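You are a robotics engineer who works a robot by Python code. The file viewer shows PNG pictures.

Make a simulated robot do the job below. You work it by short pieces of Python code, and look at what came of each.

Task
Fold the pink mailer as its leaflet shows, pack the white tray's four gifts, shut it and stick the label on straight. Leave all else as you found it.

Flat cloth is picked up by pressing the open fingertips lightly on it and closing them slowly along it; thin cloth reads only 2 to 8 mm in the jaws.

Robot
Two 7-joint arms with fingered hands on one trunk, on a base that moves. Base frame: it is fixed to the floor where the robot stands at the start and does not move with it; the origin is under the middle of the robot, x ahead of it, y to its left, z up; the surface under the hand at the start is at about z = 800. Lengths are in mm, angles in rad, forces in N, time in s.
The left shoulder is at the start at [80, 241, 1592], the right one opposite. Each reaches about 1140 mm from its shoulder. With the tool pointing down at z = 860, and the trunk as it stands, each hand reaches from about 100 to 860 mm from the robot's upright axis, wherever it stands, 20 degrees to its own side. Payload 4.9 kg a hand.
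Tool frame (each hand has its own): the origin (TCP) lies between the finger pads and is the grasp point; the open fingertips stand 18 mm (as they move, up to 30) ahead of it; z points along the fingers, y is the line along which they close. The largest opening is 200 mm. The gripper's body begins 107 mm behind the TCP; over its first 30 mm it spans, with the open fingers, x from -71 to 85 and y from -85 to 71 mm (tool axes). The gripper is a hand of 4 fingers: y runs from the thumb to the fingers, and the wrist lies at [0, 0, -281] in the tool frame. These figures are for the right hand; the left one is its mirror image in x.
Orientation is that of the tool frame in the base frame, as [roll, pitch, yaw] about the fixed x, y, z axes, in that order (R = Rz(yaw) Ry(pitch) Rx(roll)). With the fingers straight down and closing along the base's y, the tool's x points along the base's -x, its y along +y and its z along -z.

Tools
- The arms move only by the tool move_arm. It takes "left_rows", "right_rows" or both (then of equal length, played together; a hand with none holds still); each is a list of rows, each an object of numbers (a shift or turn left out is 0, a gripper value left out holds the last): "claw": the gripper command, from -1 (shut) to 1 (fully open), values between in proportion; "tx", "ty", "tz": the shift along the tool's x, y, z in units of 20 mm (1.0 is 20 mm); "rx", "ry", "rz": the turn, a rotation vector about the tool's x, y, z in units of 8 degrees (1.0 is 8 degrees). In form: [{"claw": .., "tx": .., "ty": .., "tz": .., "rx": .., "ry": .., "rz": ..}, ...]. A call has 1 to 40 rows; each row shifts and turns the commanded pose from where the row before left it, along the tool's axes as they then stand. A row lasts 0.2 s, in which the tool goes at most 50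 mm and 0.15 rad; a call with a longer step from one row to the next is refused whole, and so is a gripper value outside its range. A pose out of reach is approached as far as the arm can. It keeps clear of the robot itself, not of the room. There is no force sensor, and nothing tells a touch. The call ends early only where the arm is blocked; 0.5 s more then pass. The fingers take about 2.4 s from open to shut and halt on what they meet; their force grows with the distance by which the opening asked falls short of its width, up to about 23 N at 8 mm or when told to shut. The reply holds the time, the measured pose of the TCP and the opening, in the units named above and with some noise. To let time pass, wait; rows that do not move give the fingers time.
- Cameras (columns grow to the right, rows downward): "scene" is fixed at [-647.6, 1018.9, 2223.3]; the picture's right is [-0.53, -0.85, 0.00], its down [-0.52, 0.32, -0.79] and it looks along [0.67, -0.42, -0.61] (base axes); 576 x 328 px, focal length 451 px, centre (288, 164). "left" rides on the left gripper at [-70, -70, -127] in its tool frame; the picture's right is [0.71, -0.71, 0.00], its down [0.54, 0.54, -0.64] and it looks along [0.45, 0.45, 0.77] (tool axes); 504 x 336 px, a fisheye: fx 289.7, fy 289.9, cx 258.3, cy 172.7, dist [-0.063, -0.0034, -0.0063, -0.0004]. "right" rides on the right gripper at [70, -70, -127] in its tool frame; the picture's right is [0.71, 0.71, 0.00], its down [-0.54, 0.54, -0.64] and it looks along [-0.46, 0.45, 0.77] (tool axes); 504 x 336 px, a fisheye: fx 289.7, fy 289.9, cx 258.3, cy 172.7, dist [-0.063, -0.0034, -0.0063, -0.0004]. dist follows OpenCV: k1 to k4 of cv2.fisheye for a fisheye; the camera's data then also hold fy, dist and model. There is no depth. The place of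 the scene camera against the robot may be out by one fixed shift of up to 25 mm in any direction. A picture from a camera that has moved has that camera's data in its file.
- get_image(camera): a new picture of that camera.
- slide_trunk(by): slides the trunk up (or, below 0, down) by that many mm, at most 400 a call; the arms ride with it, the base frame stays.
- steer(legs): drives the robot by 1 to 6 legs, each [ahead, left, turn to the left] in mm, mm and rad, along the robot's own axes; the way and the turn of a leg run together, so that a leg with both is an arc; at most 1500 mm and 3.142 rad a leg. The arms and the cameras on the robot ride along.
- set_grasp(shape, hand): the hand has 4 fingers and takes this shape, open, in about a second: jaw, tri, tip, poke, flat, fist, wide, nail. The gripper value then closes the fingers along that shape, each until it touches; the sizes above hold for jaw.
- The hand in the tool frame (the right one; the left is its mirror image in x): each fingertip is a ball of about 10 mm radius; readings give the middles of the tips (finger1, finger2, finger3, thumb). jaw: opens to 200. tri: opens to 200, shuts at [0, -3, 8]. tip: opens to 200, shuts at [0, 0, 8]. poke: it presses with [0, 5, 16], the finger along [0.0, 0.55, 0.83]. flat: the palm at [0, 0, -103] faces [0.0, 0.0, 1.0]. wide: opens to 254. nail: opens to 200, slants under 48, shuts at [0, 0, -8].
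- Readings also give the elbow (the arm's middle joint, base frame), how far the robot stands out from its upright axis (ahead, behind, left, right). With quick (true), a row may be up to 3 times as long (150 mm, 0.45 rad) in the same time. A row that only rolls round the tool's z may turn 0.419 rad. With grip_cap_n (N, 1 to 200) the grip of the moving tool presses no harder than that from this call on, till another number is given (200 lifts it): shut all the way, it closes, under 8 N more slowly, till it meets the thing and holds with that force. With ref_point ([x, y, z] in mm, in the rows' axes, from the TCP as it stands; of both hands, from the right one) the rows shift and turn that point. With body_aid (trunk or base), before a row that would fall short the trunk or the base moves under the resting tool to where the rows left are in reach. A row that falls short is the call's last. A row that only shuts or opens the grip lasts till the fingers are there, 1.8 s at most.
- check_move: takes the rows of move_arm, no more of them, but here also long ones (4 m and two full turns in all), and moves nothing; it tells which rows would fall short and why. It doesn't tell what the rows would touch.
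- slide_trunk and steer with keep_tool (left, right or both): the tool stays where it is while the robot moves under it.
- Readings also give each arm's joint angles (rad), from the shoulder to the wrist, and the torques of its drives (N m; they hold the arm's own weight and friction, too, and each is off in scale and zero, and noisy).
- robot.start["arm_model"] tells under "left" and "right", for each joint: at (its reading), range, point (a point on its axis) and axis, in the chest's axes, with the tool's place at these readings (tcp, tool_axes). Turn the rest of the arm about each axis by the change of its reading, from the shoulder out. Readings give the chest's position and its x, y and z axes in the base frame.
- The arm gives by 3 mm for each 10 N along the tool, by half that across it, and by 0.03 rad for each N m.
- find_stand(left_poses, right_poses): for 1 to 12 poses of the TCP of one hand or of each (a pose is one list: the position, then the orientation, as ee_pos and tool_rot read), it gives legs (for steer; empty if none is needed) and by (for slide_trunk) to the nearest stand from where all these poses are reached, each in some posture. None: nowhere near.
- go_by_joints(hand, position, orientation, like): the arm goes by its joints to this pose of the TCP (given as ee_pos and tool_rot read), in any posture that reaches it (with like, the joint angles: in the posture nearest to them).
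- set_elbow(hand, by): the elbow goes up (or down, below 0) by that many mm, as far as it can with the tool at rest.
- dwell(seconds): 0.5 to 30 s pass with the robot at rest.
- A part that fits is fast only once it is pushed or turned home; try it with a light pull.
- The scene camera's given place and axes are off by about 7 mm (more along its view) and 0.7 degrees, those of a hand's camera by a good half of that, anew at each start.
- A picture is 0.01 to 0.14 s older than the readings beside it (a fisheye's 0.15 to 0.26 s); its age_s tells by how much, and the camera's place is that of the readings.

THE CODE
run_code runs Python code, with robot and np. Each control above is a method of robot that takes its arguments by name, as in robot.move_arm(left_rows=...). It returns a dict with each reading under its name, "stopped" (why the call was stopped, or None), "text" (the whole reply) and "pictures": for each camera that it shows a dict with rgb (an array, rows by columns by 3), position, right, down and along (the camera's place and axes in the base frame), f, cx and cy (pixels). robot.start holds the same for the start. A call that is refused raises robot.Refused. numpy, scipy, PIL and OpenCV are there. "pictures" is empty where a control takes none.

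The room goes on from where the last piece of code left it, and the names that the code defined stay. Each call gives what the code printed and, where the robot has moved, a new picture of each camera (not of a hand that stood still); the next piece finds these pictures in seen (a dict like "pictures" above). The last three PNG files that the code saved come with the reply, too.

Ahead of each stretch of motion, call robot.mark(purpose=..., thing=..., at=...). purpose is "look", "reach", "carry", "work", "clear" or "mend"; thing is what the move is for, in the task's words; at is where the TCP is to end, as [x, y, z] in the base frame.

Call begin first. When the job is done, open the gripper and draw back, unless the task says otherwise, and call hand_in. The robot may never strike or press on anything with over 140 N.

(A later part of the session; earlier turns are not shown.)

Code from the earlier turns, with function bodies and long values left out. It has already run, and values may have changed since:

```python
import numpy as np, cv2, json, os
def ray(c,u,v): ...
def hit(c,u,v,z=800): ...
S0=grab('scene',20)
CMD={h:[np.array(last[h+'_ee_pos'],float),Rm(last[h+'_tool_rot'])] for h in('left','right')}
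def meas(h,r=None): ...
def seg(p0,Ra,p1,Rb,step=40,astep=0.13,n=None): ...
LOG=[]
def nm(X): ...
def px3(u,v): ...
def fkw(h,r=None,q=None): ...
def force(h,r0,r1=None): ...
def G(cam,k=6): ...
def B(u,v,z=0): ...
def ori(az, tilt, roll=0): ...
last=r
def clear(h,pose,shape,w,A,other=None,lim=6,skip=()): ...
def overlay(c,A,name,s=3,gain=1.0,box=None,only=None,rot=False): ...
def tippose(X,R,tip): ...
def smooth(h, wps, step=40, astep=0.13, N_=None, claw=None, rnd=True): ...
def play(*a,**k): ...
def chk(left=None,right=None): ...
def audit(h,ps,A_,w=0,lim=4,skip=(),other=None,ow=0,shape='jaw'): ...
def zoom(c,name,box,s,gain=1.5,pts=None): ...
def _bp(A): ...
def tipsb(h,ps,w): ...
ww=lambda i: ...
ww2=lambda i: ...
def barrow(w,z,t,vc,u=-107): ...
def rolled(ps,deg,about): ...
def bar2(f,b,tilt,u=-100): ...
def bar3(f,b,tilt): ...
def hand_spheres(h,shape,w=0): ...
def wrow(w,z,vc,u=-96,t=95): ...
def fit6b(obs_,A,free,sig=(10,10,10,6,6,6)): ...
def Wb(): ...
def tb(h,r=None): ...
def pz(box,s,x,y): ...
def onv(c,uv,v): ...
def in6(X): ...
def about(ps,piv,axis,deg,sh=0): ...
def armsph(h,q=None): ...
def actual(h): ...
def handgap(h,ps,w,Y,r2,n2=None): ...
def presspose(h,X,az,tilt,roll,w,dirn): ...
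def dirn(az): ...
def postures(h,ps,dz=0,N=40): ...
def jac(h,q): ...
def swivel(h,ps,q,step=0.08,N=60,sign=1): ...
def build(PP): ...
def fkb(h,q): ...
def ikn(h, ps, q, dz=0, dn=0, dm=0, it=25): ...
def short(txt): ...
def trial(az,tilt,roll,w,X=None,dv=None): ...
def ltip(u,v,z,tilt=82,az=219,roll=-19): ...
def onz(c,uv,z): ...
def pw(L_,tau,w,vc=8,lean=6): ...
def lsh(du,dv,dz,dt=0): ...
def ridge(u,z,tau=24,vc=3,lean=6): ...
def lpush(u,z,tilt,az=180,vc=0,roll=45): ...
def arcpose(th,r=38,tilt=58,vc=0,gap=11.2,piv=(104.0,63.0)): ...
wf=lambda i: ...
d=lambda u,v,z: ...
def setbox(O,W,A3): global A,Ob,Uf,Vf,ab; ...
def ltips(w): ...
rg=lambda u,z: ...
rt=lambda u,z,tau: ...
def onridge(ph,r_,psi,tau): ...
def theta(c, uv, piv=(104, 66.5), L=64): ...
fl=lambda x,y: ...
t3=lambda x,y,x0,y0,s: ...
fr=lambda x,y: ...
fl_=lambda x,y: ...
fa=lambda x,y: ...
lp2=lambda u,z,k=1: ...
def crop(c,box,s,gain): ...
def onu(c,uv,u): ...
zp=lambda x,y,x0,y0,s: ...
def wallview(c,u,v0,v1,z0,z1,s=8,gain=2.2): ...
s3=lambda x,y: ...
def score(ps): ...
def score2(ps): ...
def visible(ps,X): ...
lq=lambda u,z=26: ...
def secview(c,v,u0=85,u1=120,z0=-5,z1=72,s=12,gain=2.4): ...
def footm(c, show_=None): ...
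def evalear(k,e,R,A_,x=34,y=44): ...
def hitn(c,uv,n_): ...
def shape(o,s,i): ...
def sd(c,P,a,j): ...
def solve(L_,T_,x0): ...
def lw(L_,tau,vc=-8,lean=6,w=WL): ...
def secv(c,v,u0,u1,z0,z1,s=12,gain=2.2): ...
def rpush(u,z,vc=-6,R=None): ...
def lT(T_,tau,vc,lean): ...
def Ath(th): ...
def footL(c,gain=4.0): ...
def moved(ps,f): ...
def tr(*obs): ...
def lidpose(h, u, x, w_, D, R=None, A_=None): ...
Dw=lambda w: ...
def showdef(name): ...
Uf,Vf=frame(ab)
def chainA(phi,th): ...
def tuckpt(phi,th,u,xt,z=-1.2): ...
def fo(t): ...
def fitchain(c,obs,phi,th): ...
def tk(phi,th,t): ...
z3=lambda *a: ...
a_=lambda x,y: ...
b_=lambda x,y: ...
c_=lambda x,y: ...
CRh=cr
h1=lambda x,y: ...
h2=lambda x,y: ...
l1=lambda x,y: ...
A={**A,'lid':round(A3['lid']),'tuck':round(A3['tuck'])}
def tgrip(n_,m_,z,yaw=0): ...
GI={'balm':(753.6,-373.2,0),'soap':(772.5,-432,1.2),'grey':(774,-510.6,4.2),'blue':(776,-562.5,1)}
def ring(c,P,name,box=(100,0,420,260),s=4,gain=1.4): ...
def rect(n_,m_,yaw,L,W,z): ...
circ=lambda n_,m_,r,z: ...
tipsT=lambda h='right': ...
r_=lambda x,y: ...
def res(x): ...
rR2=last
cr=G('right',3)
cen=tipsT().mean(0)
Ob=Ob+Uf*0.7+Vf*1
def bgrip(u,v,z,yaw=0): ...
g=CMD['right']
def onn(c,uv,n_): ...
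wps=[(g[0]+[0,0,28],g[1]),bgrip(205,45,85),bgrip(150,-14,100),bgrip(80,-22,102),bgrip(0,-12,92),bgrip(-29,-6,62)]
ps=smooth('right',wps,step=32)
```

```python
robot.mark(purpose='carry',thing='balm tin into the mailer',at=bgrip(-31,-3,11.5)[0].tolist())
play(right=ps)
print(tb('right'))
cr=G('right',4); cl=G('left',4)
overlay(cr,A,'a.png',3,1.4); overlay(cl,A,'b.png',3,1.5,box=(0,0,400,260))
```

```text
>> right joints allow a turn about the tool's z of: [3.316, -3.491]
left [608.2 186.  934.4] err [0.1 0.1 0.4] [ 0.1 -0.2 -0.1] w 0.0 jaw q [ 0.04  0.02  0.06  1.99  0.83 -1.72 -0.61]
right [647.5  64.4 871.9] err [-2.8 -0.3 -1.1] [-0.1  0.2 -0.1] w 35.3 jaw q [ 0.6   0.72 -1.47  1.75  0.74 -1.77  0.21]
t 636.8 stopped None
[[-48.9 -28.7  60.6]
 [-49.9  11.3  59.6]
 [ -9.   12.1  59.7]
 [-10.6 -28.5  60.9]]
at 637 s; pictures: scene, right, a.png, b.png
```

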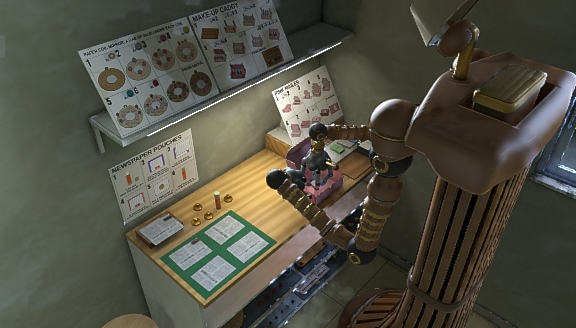

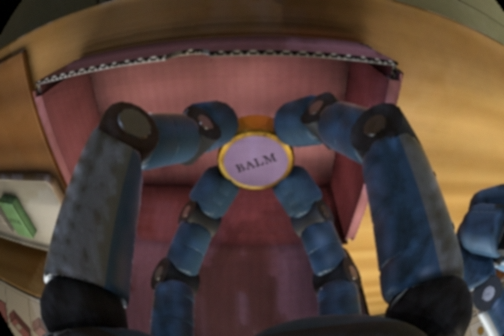

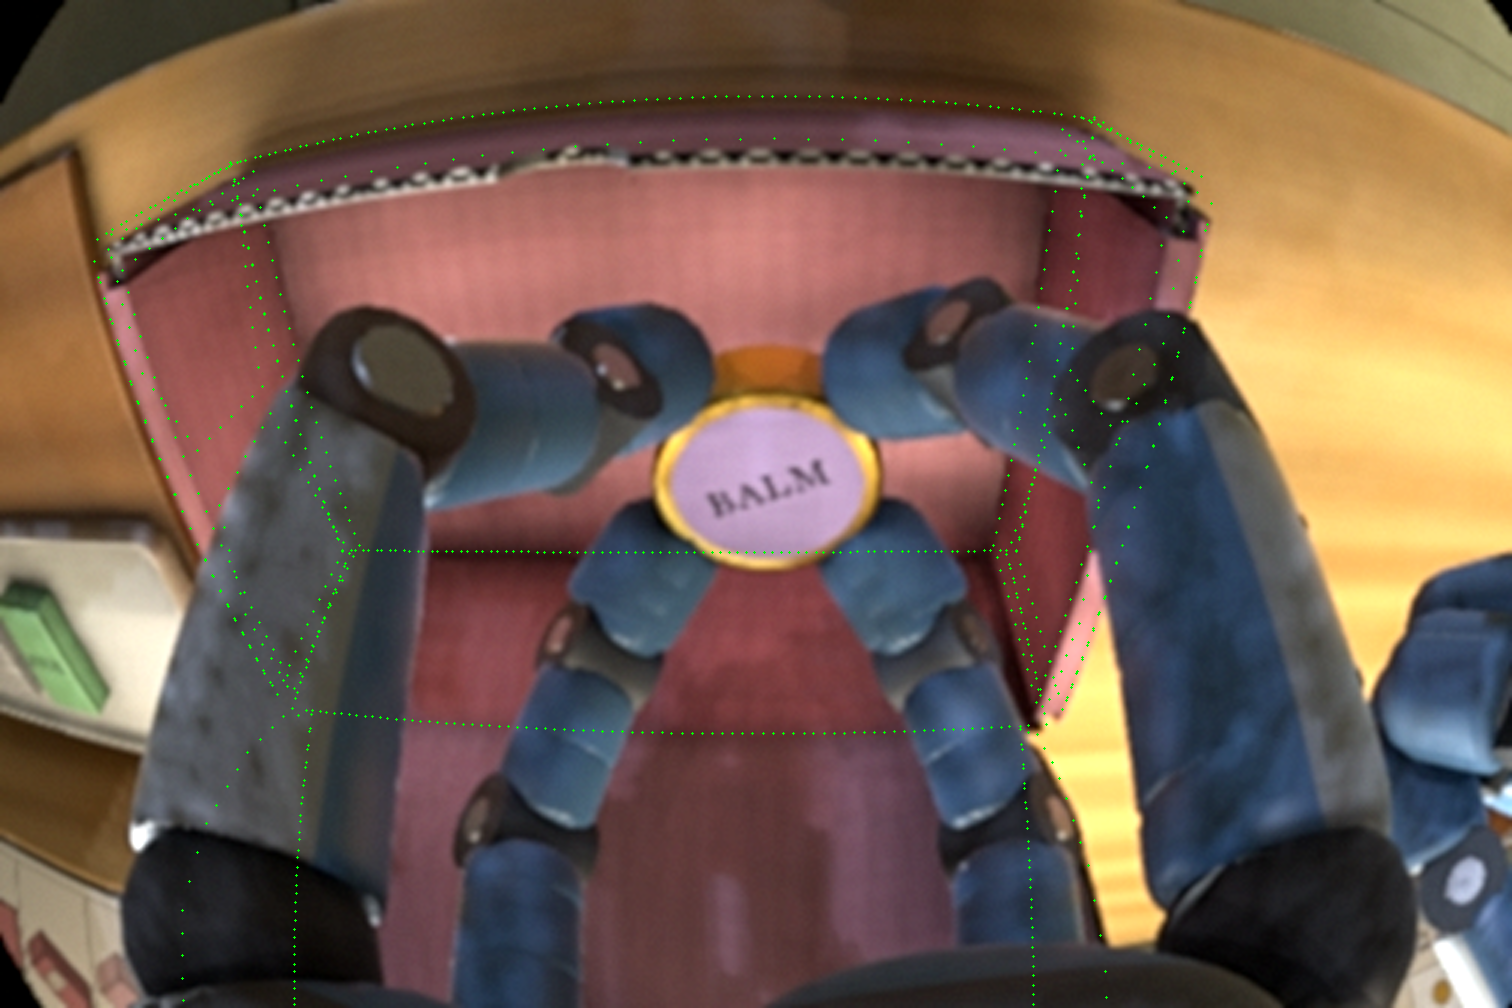

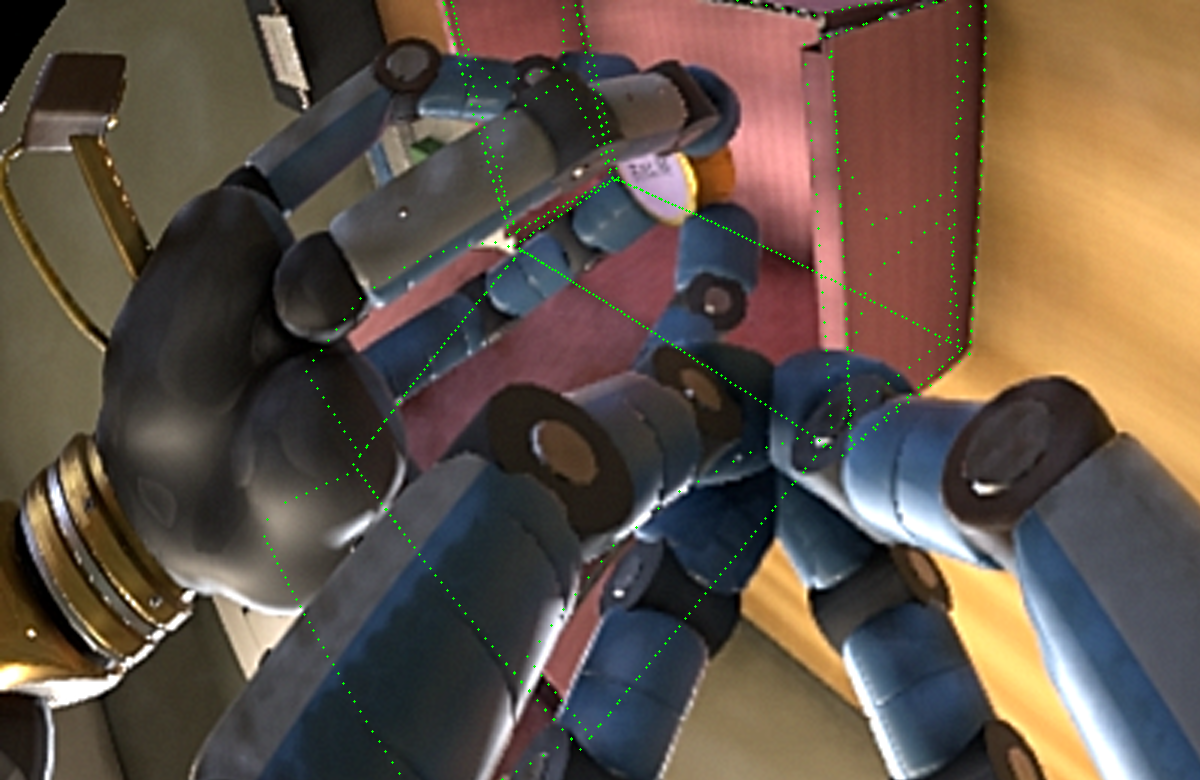

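```python
g=bgrip(-30,2,12.5); rR2=last
ps=smooth('right',[bgrip(-30,1,25),g],step=14)
play(right=ps); print(tb('right'),force('right',rR2))
f=force('right',rR2)
if abs(f[2])<15:
    robot.mark(purpose='clear',thing='balm tin',at=bgrip(-28,-2,60)[0].tolist())
    play(right=[(g[0],g[1],52/100-1)]+seg(*g,*bgrip(-27,-2,50),n=2),quiet=True)
    wps=[bgrip(-15,-12,85),bgrip(70,-28,104),bgrip(160,-22,102),bgrip(240,50,88),tgrip(772.5,-432.8,858,1.2)]
    ps=smooth('right',wps,step=34); ps[5]=ps[5][:2]+(77/100-1,)
    b=audit('right',ps,A,lambda i:52 if i<6 else 77,lim=5)
    cr0=G('right',3); overlay(cr0,A,'b.png',2,1.4)
    if not b:
        robot.mark(purpose='reach',thing='soap in the white tray',at=tgrip(772.5,-432.8,825,1.2)[0].tolist())
        play(right=ps)
        cr=G('right',4); ring(cr,rect(772.5,-432.8,1.2,67.5,39.5,832),'a.png'); print(tipsT())
```

```text
>> right joints allow a turn about the tool's z of: [3.316, -3.491]
left [608.1 186.2 934.5] err [-0.   0.3  0.5] [ 0.1 -0.2 -0.1] w 0.0 jaw q [ 0.04  0.02  0.06  1.99  0.83 -1.72 -0.61]
right [656.3  69.  822.4] err [-1.5  1.1 -1.1] [-0.2  0.4  0.1] w 35.3 jaw q [ 0.59  0.69 -1.49  1.65  0.69 -1.68  0.16]
t 637.9 stopped None
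[[-50.8 -19.   11.1]
 [-51.9  21.   10. ]
 [-11.3  21.   11.1]
 [-12.5 -18.7  11.5]] [0.3 1.1 2.2]
  >> right joints allow a turn about the tool's z of: [3.316, -3.491]
   right 11 [281.  92.  77.] [('disp', 'thm', 3)]
at 640 s; pictures: scene, right, b.png
```

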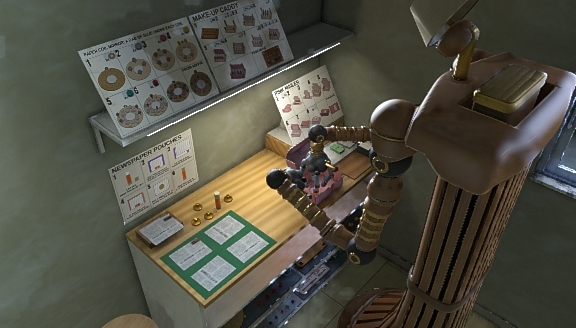

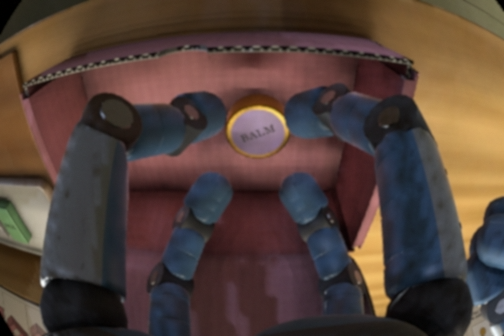

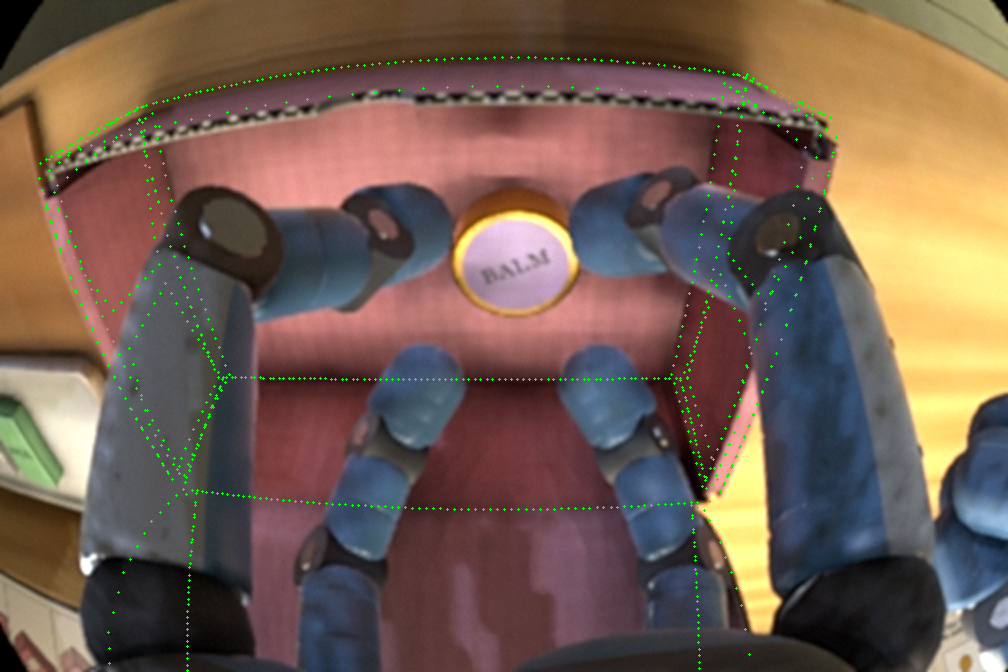

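```python
wps=[bgrip(-15,-12,85),bgrip(70,-28,104),bgrip(160,-22,102),bgrip(222,75,92),tgrip(772.5,-432.8,858,1.2)]
ps=smooth('right',wps,step=34); ps[6]=ps[6][:2]+(77/100-1,)
b=audit('right',ps,A,lambda i:52 if i<7 else 77,lim=6)
if not b:
    robot.mark(purpose='reach',thing='soap in the white tray',at=tgrip(772.5,-432.8,825,1.2)[0].tolist())
    play(right=ps)
    cr=G('right',4); ring(cr,rect(772.5,-432.8,1.2,67.5,39.5,832),'a.png'); print(tipsT())
```

```text
>> right joints allow a turn about the tool's z of: [3.84, -2.793]
left [608.5 184.4 935.2] err [ 0.4 -1.5  1.2] [ 0.3 -0.2 -0.1] w 0.0 jaw q [ 0.04  0.01  0.06  1.99  0.83 -1.72 -0.61]
right [ 855.3 -216.   863.3] err [-2.9  2.1 -2.7] [ 0.   0.2 -0.1] w 77.7 jaw q [ 0.94  0.99 -1.52  1.4   0.99 -1.52 -0.35]
t 643.8 stopped None
[[ 735.  -396.5  855.4]
 [ 803.4 -395.2  855.5]
 [ 805.3 -463.1  854.2]
 [ 737.4 -463.7  854.5]]
at 644 s; pictures: scene, right, a.png
```

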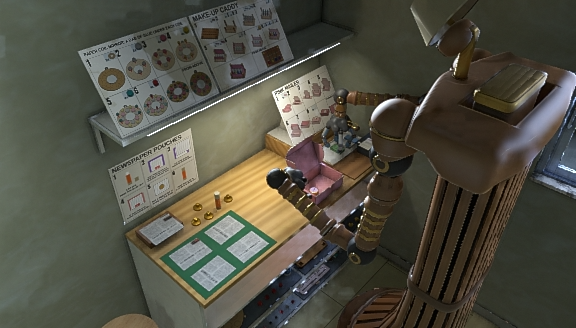

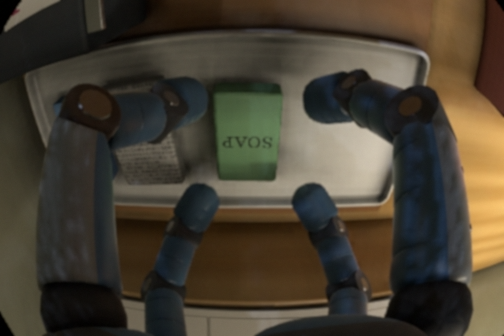

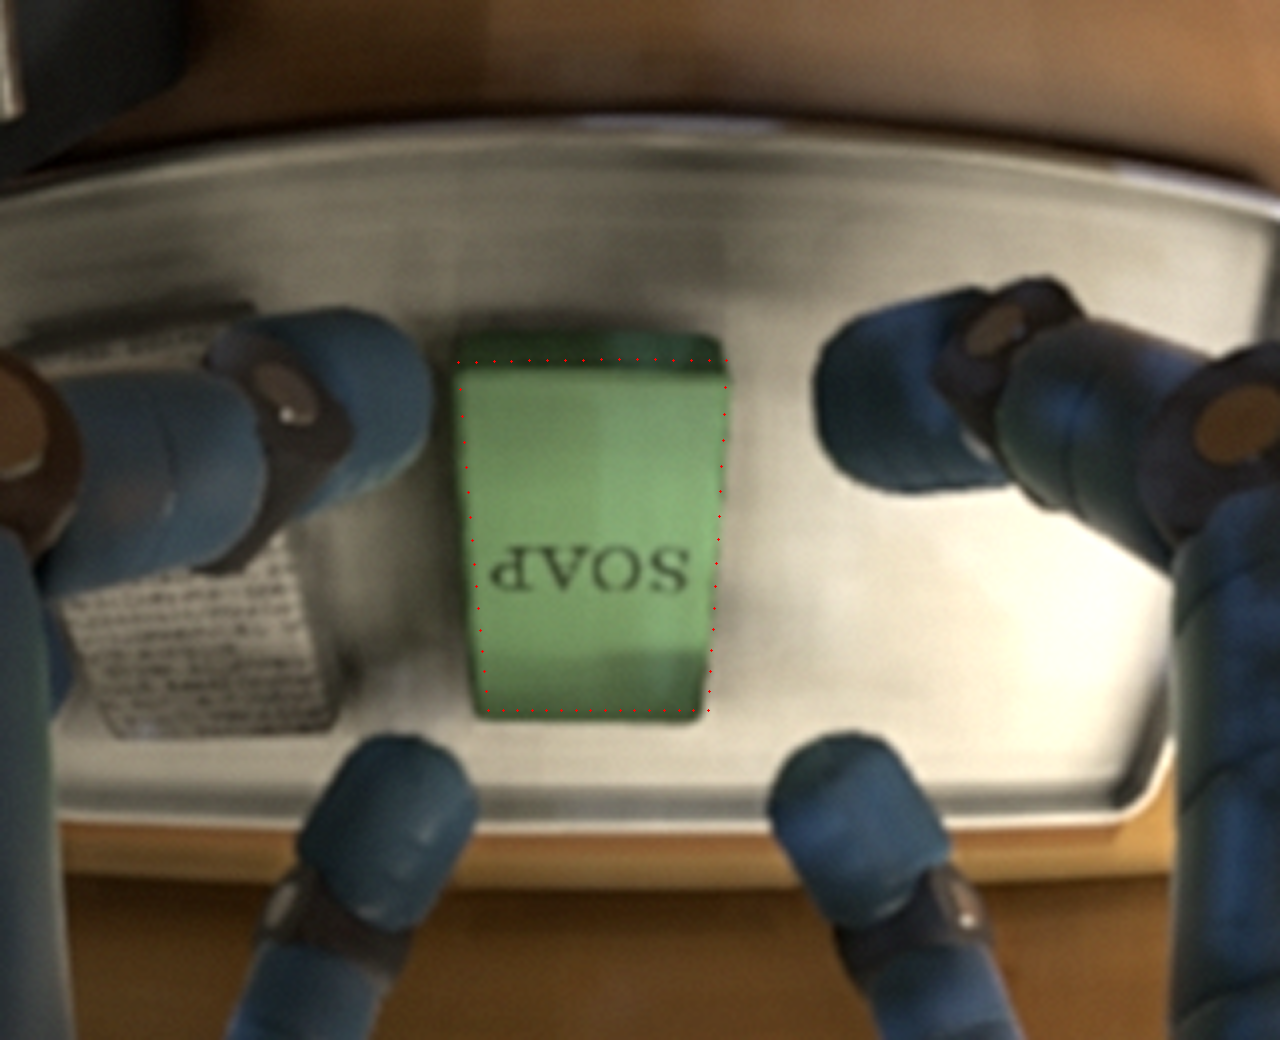

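```python
g=tgrip(775.2,-435.4,827.2,1.2)
ps=smooth('right',[tgrip(775.2,-435.4,845,1.2),g],step=12); rR2=last
play(right=ps,quiet=True); t=tipsT(); print(t.mean(0),force('right',rR2))
if abs(t.mean(0)[0]-774)<3 and abs(t.mean(0)[1]+433.3)<3 and t[:,2].max()<828.5:
    play(right=[(g[0],g[1],50/100-1)])
    print(tipsT(),force('right',rR2))
cr=G('right',4); ring(cr,rect(774,-433.3,1.2,67.5,40.5,832),'a.png')
```

```text
>> right joints allow a turn about the tool's z of: [3.84, -2.618]
[ 774.4   -433.125  824.2  ] [2.1 0.1 3.1]
  >> right joints allow a turn about the tool's z of: [3.84, -2.618]
left [608.2 184.5 935.2] err [ 0.1 -1.4  1.2] [ 0.3 -0.2 -0.1] w 0.0 jaw q [ 0.04  0.02  0.06  1.99  0.83 -1.72 -0.61]
right [ 859.9 -218.4  833. ] err [-1.6  1.5 -2.2] [0.  0.2 0.1] w 61.8 jaw q [ 0.92  0.96 -1.52  1.33  0.97 -1.47 -0.38]
t 645.6 stopped None
[[ 745.2 -405.1  825.2]
 [ 802.1 -403.7  825.9]
 [ 803.5 -462.3  825. ]
 [ 746.1 -462.7  825. ]] [ 0.1 -0.1  3.1]
at 646 s; pictures: scene, right, a.png
```

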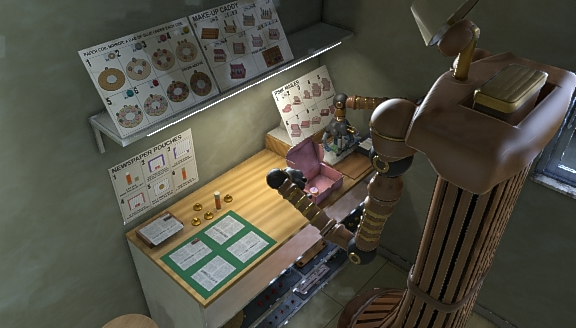

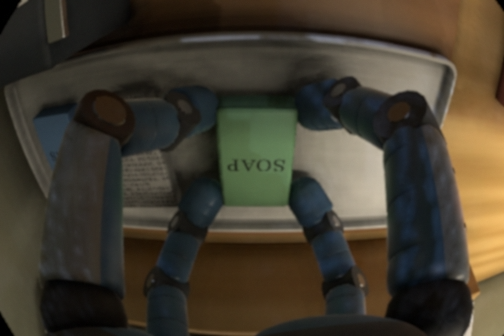

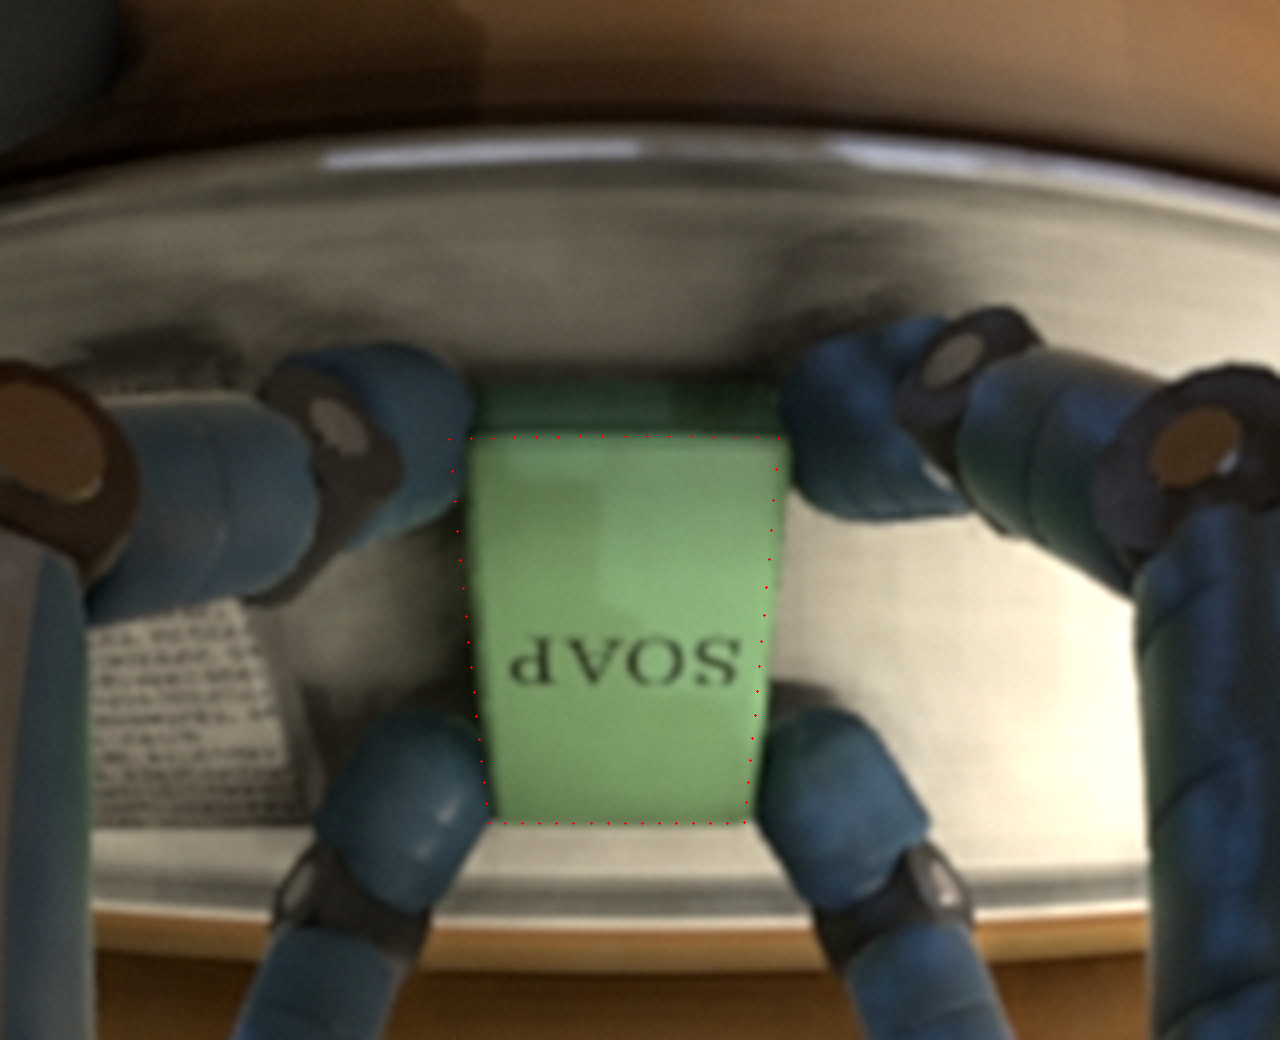

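```python
print(onn(cr,zp(630,385,100,0,4),740.4),onn(cr,zp(630,437,100,0,4),740.4))
g=CMD['right']
wps=[(g[0]+[0,0,30],g[1]),bgrip(222,70,90),bgrip(160,-24,102),bgrip(90,-28,104),bgrip(30,-10,90),bgrip(21,0,58)]
ps=smooth('right',wps,step=32)
b=audit('right',ps,A,62,lim=6,skip=('tray',),other=[meas('left')],ow=0)
if not b:
    robot.mark(purpose='carry',thing='soap into the mailer',at=bgrip(21,2,11.5)[0].tolist())
    play(right=ps); print(tb('right'))
    cr=G('right',4); overlay(cr,A,'a.png',2,1.4)
```

```text
[ 740.4 -431.9  816.2] [ 740.4 -432.1  831.7]
   right 10 [ 53. -17. 107.] [('dR', 'f3p', 4), ('dR', 'f3m', 4)]
at 646 s; pictures: none, as the robot has not moved
```

```python
wps=[(g[0]+[0,0,30],g[1]),bgrip(222,70,90),bgrip(160,-24,102),bgrip(90,-30,104),bgrip(38,-22,98),bgrip(20,-8,78),bgrip(19,0,52)]
ps=smooth('right',wps,step=32)
b=audit('right',ps,A,62,lim=6,skip=('tray',),other=[meas('left')],ow=0)
if not b:
    robot.mark(purpose='carry',thing='soap into the mailer',at=bgrip(19,2,11)[0].tolist())
    play(right=ps); print(tb('right'))
    cr=G('right',4); overlay(cr,A,'a.png',2,1.4)
```

```text
>> right joints allow a turn about the tool's z of: [3.316, -3.491]
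left [608.7 186.4 936.3] err [0.6 0.5 2.3] [ 0.3 -0.2 -0.1] w 0.0 jaw q [ 0.04  0.02  0.06  1.99  0.83 -1.73 -0.61]
right [666.8  21.4 862.1] err [-2.7  1.1 -0.9] [-0.1  0.2  0.1] w 63.2 jaw q [ 0.71  0.81 -1.6   1.76  0.81 -1.68  0.2 ]
t 649.0 stopped None
[[-11.  -27.   52.8]
 [ -9.8  22.5  53.1]
 [ 44.6  22.4  52.8]
 [ 44.3 -29.   52. ]]
at 649 s; pictures: scene, right, a.png
```

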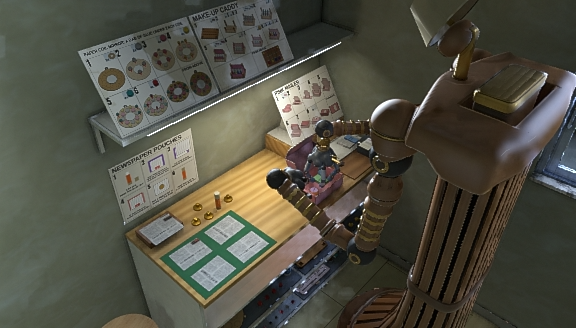

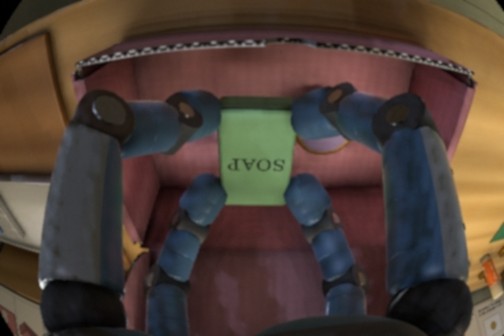

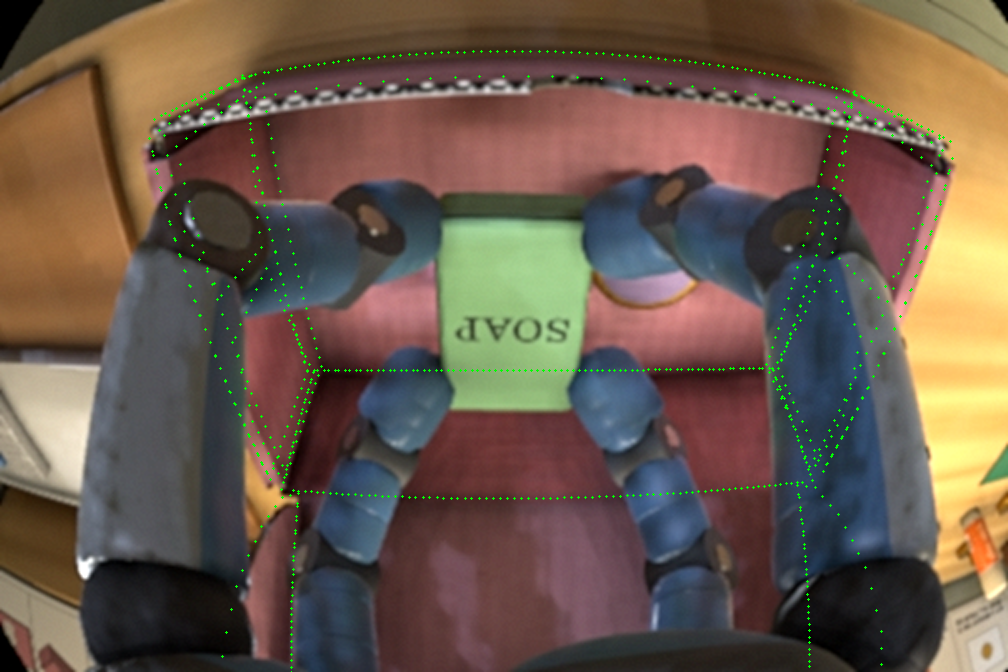

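```python
g=bgrip(24,3.5,11.8); rR2=last
ps=smooth('right',[bgrip(24,3,28),g],step=14)
play(right=ps,quiet=True); f=force('right',rR2); print(tb('right'),f)
if abs(f[2])<15:
    robot.mark(purpose='clear',thing='soap',at=bgrip(22,0,55)[0].tolist())
    play(right=[(g[0],g[1],72/100-1)]+seg(*g,*bgrip(22,1,52),n=2),quiet=True)
    cr0=G('right',3); overlay(cr0,A,'b.png',2,1.4)
    wps=[bgrip(22,-10,82),bgrip(42,-28,102),bgrip(95,-36,106),bgrip(165,-28,104),bgrip(225,78,104),tgrip(774,-500,890,4.2),tgrip(774,-506,858,4.2)]
    ps=smooth('right',wps,step=34); ps[7]=ps[7][:2]+(88/100-1,)
    b=audit('right',ps,A,lambda i:72 if i<8 else 88,lim=5)
    if not b:
        robot.mark(purpose='reach',thing='wrapped gift in the white tray',at=tgrip(774,-506,836,4.2)[0].tolist())
        play(right=ps)
        cr=G('right',4); ring(cr,rect(*GI['grey'],83,47,828)+rect(*GI['blue'],75,35,829),'a.png'); print(tipsT())
```

```text
>> right joints allow a turn about the tool's z of: [3.316, -3.491]
[[ -4.7 -21.3  15.4]
 [ -4.4  27.1  16.3]
 [ 50.6  28.3  15.6]
 [ 50.5 -23.1  14.5]] [-1.  -0.5  7.1]
  >> right joints allow a turn about the tool's z of: [3.316, -3.491]
  >> right joints allow a turn about the tool's z of: [3.84, -2.793]
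  >> stopped in row 13 (right hand): the arm was blocked; the commanded pose is now the measured one
left [609.1 186.4 936.1] err [1.  0.5 2.1] [ 0.2 -0.2 -0.1] w 0.0 jaw q [ 0.04  0.01  0.06  1.99  0.83 -1.72 -0.61]
right [ 843.3 -207.3  909.1] err [-35.3  81.1  43.1] [-0.   0.5 -1.8] w 88.5 jaw q [ 0.96  1.01 -1.49  1.51  1.01 -1.61 -0.31]
t 654.9 stopped stopped in row 13 (right hand): the arm was blocked; the commanded pose is now the measured one
Traceback (most recent call last):
  File "code462", line 13, in <module>
    play(right=ps)
    ~~~~^^^^^^^^^^
  File "code27", line 5, in play
    r=_play(*a,**k)
  File "code6", line 26, in play
    raise RuntimeError('stopped: '+str(r['stopped']))
RuntimeError: stopped: stopped in row 13 (right hand): the arm was blocked; the commanded pose is now the measured one
at 655 s; pictures: scene, right, b.png
```

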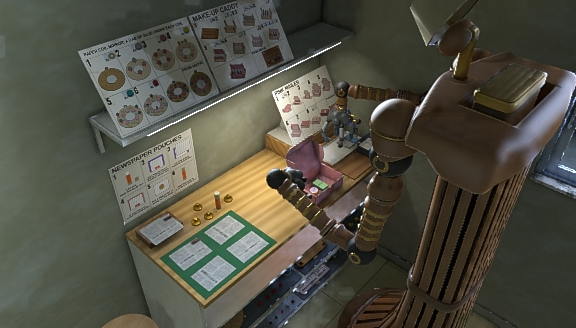

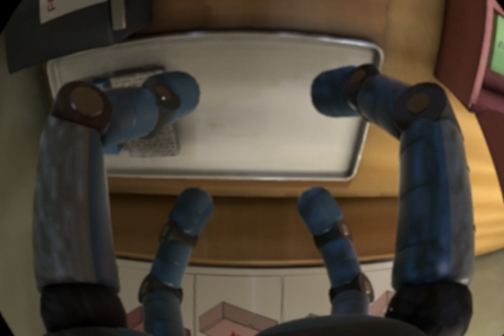

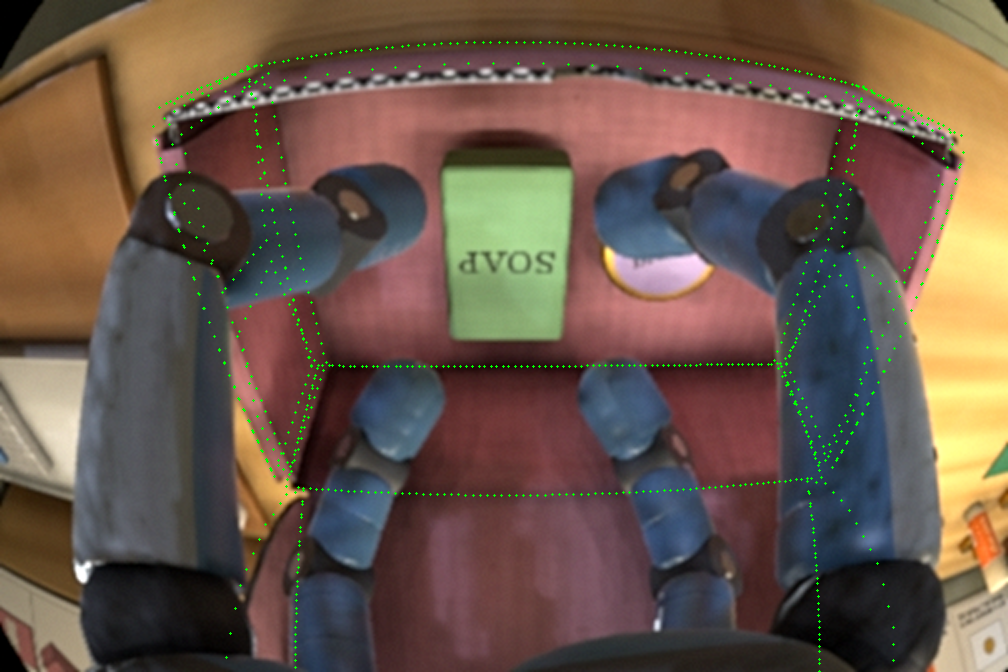

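```python
print(last['text'])
for r in LOG[-12:]:
    print(round(r['time'],1) if 'time' in r else '',nm(np.array(r['right_elbow'])),nm(np.array(r['right_ee_pos'])),np.round(r['right_joint torques'],1))
print([nm(x).tolist() for x in fkw('right',last)[2]])
cs=G('scene',4); zoom(cs,'a.png',(280,30,500,230),5,1.5)
cl=G('left',3); zoom(cl,'b.png',(0,0,300,336),3,1.5)
```

```text
time: 654.9
left_ee_pos: [609.1, 186.4, 936.1]
left_tool_rot: [2.375, 0.376, 0.912]
left_grip_width: 0.0
left_shape: jaw
left_fingertips: [[-8.3, 2.0, 9.8], [-0.1, 10.7, 8.8], [9.8, 2.0, 10.4], [-0.2, -6.5, 8.8]]
left_joint angles: [0.044, 0.014, 0.063, 1.988, 0.829, -1.724, -0.613]
left_joint torques: [1.05, 16.26, 0.25, 13.36, 1.68, 0.83, -0.02]
left_elbow: [130.3, 224.6, 989.7]
right_ee_pos: [843.3, -207.3, 909.1]
right_tool_rot: [-3.138, -0.007, 2.659]
right_grip_width: 88.5
right_shape: jaw
right_fingertips: [[52.5, 0.4, 8.2], [-0.1, 53.4, 7.9], [-54.1, 0.2, 7.9], [0.2, -54.7, 7.5]]
right_joint angles: [0.956, 1.011, -1.492, 1.511, 1.011, -1.609, -0.314]
right_joint torques: [1.58, 29.66, 17.14, 9.55, -0.1, -0.03, -0.46]
right_elbow: [521.5, -472.4, 1203.6]
right joints allow a turn about the tool's z of: [3.84, -2.793]
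trunk travel left (down, up): [-454.0, 386.0]
robot x, y, heading: [66.0, -44.7, 0.253]
stands out: [793.0, 300.0, 348.0, 621.0]
chest position: [72.8, -44.1, 1436.8]
chest axes: [[0.9682, 0.2503, -0.0039], [-0.2503, 0.9682, 0.0005], [0.0039, 0.0005, 1.0]]
stopped in row 13 (right hand): the arm was blocked; the commanded pose is now the measured one
631.6 [ 352.7 -457.3 1078.4] [ 755.5 -372.5  859.1] [-0.2 25.2 11.6 13.3  0.  -0.2 -0.5]
633.8 [ 348.6 -454.6 1070.4] [ 755.2 -372.8  833.5] [ 0.5 24.4 10.9 13.8 -0.1 -0.1 -0.5]
636.8 [ 399.9 -436.4 1102.7] [ 642.1 -105.4  871.9] [ 0.1 20.1 13.9 12.4 -0.   0.  -0.5]
637.9 [ 390.5 -428.3 1091.1] [ 651.8 -103.2  822.4] [ 0.6 19.5 12.9 11.6 -0.2 -0.2 -0.6]
640.1 [ 400.1 -437.6 1101.2] [ 647.8 -105.7  859.1] [-0.1 21.1 14.4 12.   0.1 -0.2 -0.6]
643.8 [ 384.5 -580.2 1193.8] [ 770.3 -430.   863.3] [-0.2 29.4 16.8  9.4 -0.1 -0.2 -0.5]
644.9 [ 385.1 -568.4 1183.6] [ 774.4 -433.5  832.6] [ 0.3 27.  14.6  9.4  0.  -0.2 -0.4]
645.6 [ 385.1 -568.4 1183.6] [ 774.1 -433.5  833. ] [-0.2 28.  15.2  8.9 -0.   0.  -0.5]
649.0 [ 399.4 -486.8 1127.3] [ 649.6 -151.9  862.1] [ 0.6 20.8 15.4 11.5 -0.  -0.  -0.5]
650.0 [ 395.3 -482.8 1119.5] [ 655.6 -158.   824.8] [ 0.4 19.3 13.4  9.4 -0.4  0.1 -0.5]
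651.9 [ 400.2 -487.  1129.7] [ 653.3 -154.8  860.9] [ 0.1 20.8 15.6 11.5  0.1 -0.2 -0.5]
654.9 [ 381.5 -591.3 1203.6] [ 760.9 -418.5  909.1] [ 1.6 29.7 17.1  9.6 -0.1 -0.  -0.5]
[[130.3, -304.0, 1547.0], [130.4, -303.9, 1436.7], [195.1, -397.3, 1365.4], [381.2, -593.1, 1201.8], [514.0, -558.4, 1184.3], [758.3, -420.6, 1194.3], [758.0, -420.4, 1124.3]]
at 655 s; pictures: a.png, b.png
```

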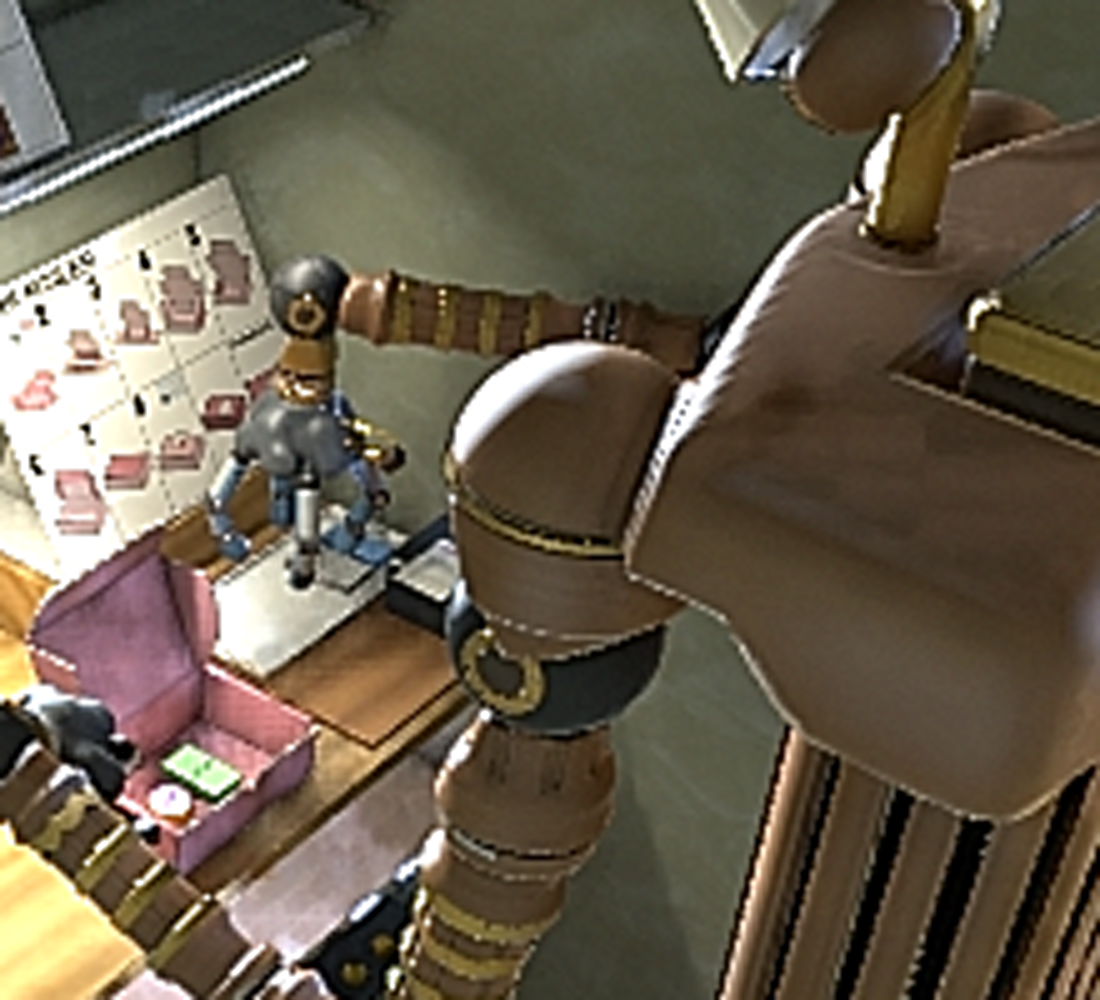

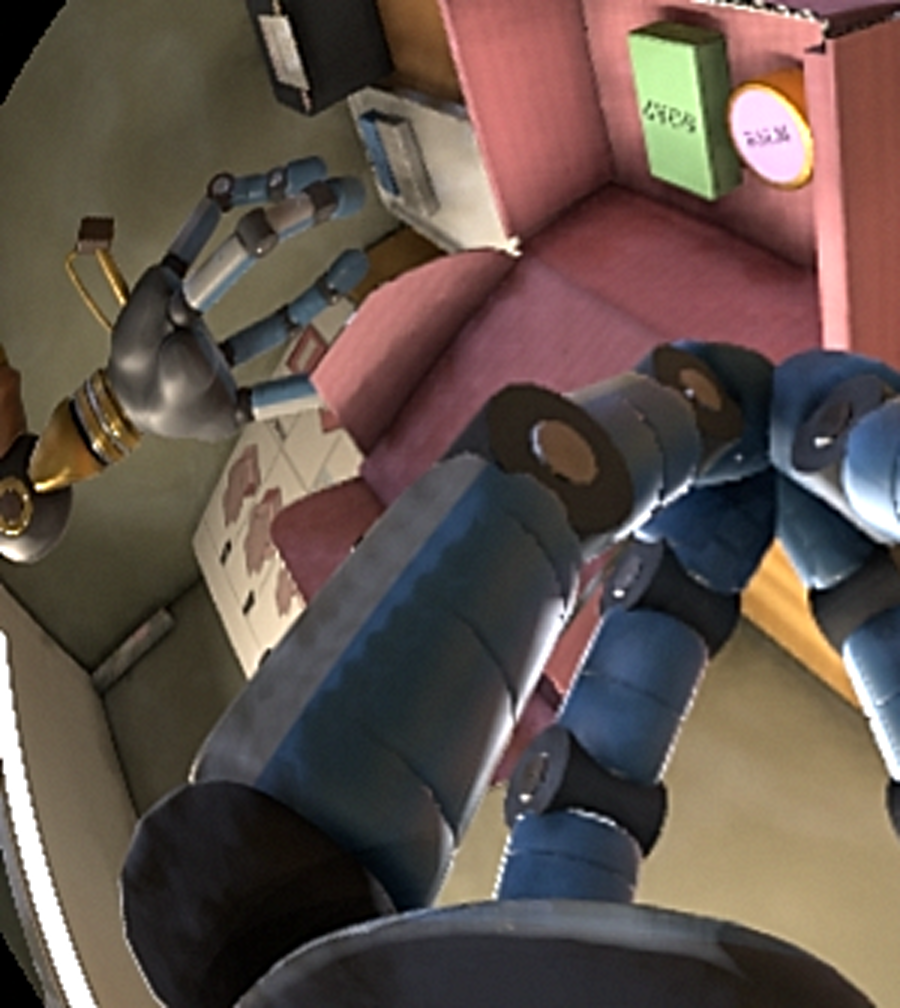

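```python
print([nm(hit(CRh,*px3(x,y),801)).tolist() for x,y in [(352,62),(385,250),(425,420),(448,505)]])
print([nm(hit(CRh,*px3(x,y),812)).tolist() for x,y in [(372,62),(445,420),(462,478)]])
print(nm(hit(CRh,*px3(393,690),903)),nm(hit(CRh,*px3(325,55),887)))
print([nm(hit(cs,*zp(x,y,280,30,5),z)).tolist() for x,y,z in [(197,175,1350),(375,5,1370)]])
for r in LOG[-16:-11]: print(round(r['time'],1),nm(np.array(r['right_elbow'])),nm(np.array(r['right_ee_pos'])),r['right_joint angles'])
am=robot.start['arm_model']['right']; print({k:(v if k!='joints' else [(j['range']) for j in v]) for k,v in am.items()} if isinstance(am,dict) else am)
```

```text
[[705.0, -642.5, 801.0], [774.0, -640.5, 801.0], [843.9, -639.3, 801.0], [884.7, -639.0, 801.0]]
[[705.4, -629.9, 812.0], [837.1, -625.8, 812.0], [863.0, -624.7, 812.0]]
[ 876.1 -627.6  903. ] [ 693.  -605.3  887. ]
[[813.9, -305.6, 1350.0], [911.0, -699.9, 1370.0]]
619.0 [ 324.2 -353.3 1034.9] [ 719.3 -156.  1038. ] [0.393, 0.393, -0.836, 2.096, 0.096, -1.92, -0.298]
621.6 [ 349.2 -355.4 1043.2] [ 817.  -154.   968.8] [0.353, 0.454, -0.803, 1.784, 0.103, -1.614, -0.307]
625.1 [ 334.  -353.  1039.3] [ 735.9 -154.9 1052.9] [0.379, 0.417, -0.819, 2.087, 0.094, -1.892, -0.295]
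629.0 [ 370.9 -525.1 1127.6] [ 778.4 -512.   933.6] [0.838, 0.75, -0.894, 1.403, 0.59, -1.873, -0.696]
631.6 [ 352.7 -457.3 1078.4] [ 755.5 -372.5  859.1] [0.735, 0.595, -0.969, 1.48, 0.494, -1.813, -0.522]
{'at': [0.06021, 0.33545, -0.17349, 1.56556, 0.05952, -1.89298, -1.44793], 'range': [[-1.8675, 1.8675], [-1.15192, 2.16421], [-2.56563, 2.56563], [0.03491, 2.56563], [-2.86234, 2.86234], [-2.00713, 2.00713], [-3.00197, 3.00197]], 'point': [[73.1, -241.9, 110.6], [73.6, -241.8, 0.3], [118.2, -244.4, -126.2], [261.1, -245.7, -407.8], [398.7, -231.2, -404.2], [662.3, -198.6, -313.5], [662.8, -198.6, -383.5]], 'axis': [[0.004, 0.0006, -1.0], [-0.0602, -0.9982, -0.0008], [0.3324, -0.0193, -0.9429], [0.1031, -0.9931, 0.0567], [0.9392, 0.116, 0.3232], [0.1224, -0.9925, 0.0004], [0.007, 0.0005, -1.0]], 'slides': [False, False, False, False, False, False, False], 'tcp': [664.3, -198.5, -594.2], 'tool_axes': [[-1.0, 0.0001, -0.007], [0.0001, 1.0, 0.0005], [0.007, 0.0005, -1.0]]}
at 655 s; pictures: none, as the robot has not moved
```

```python
zoom(cs,'a.png',(280,150,576,328),5,2.6)
zoom(S0 if isinstance(S0,dict) and 'rgb' in S0 else cs,'b.png',(250,0,500,200),5,2.0)
print([onn(cs,zp(x,y,280,30,5),1085) for x,y in [(197,150),(199,180)]])
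cr=G('right',3); zoom(cr,'c.png',(0,0,200,336),4,2.5)
```

```text
[array([1085. , -639.8, 1178.7]), array([1085. , -645.9, 1141. ])]
at 655 s; pictures: a.png, b.png, c.png
```

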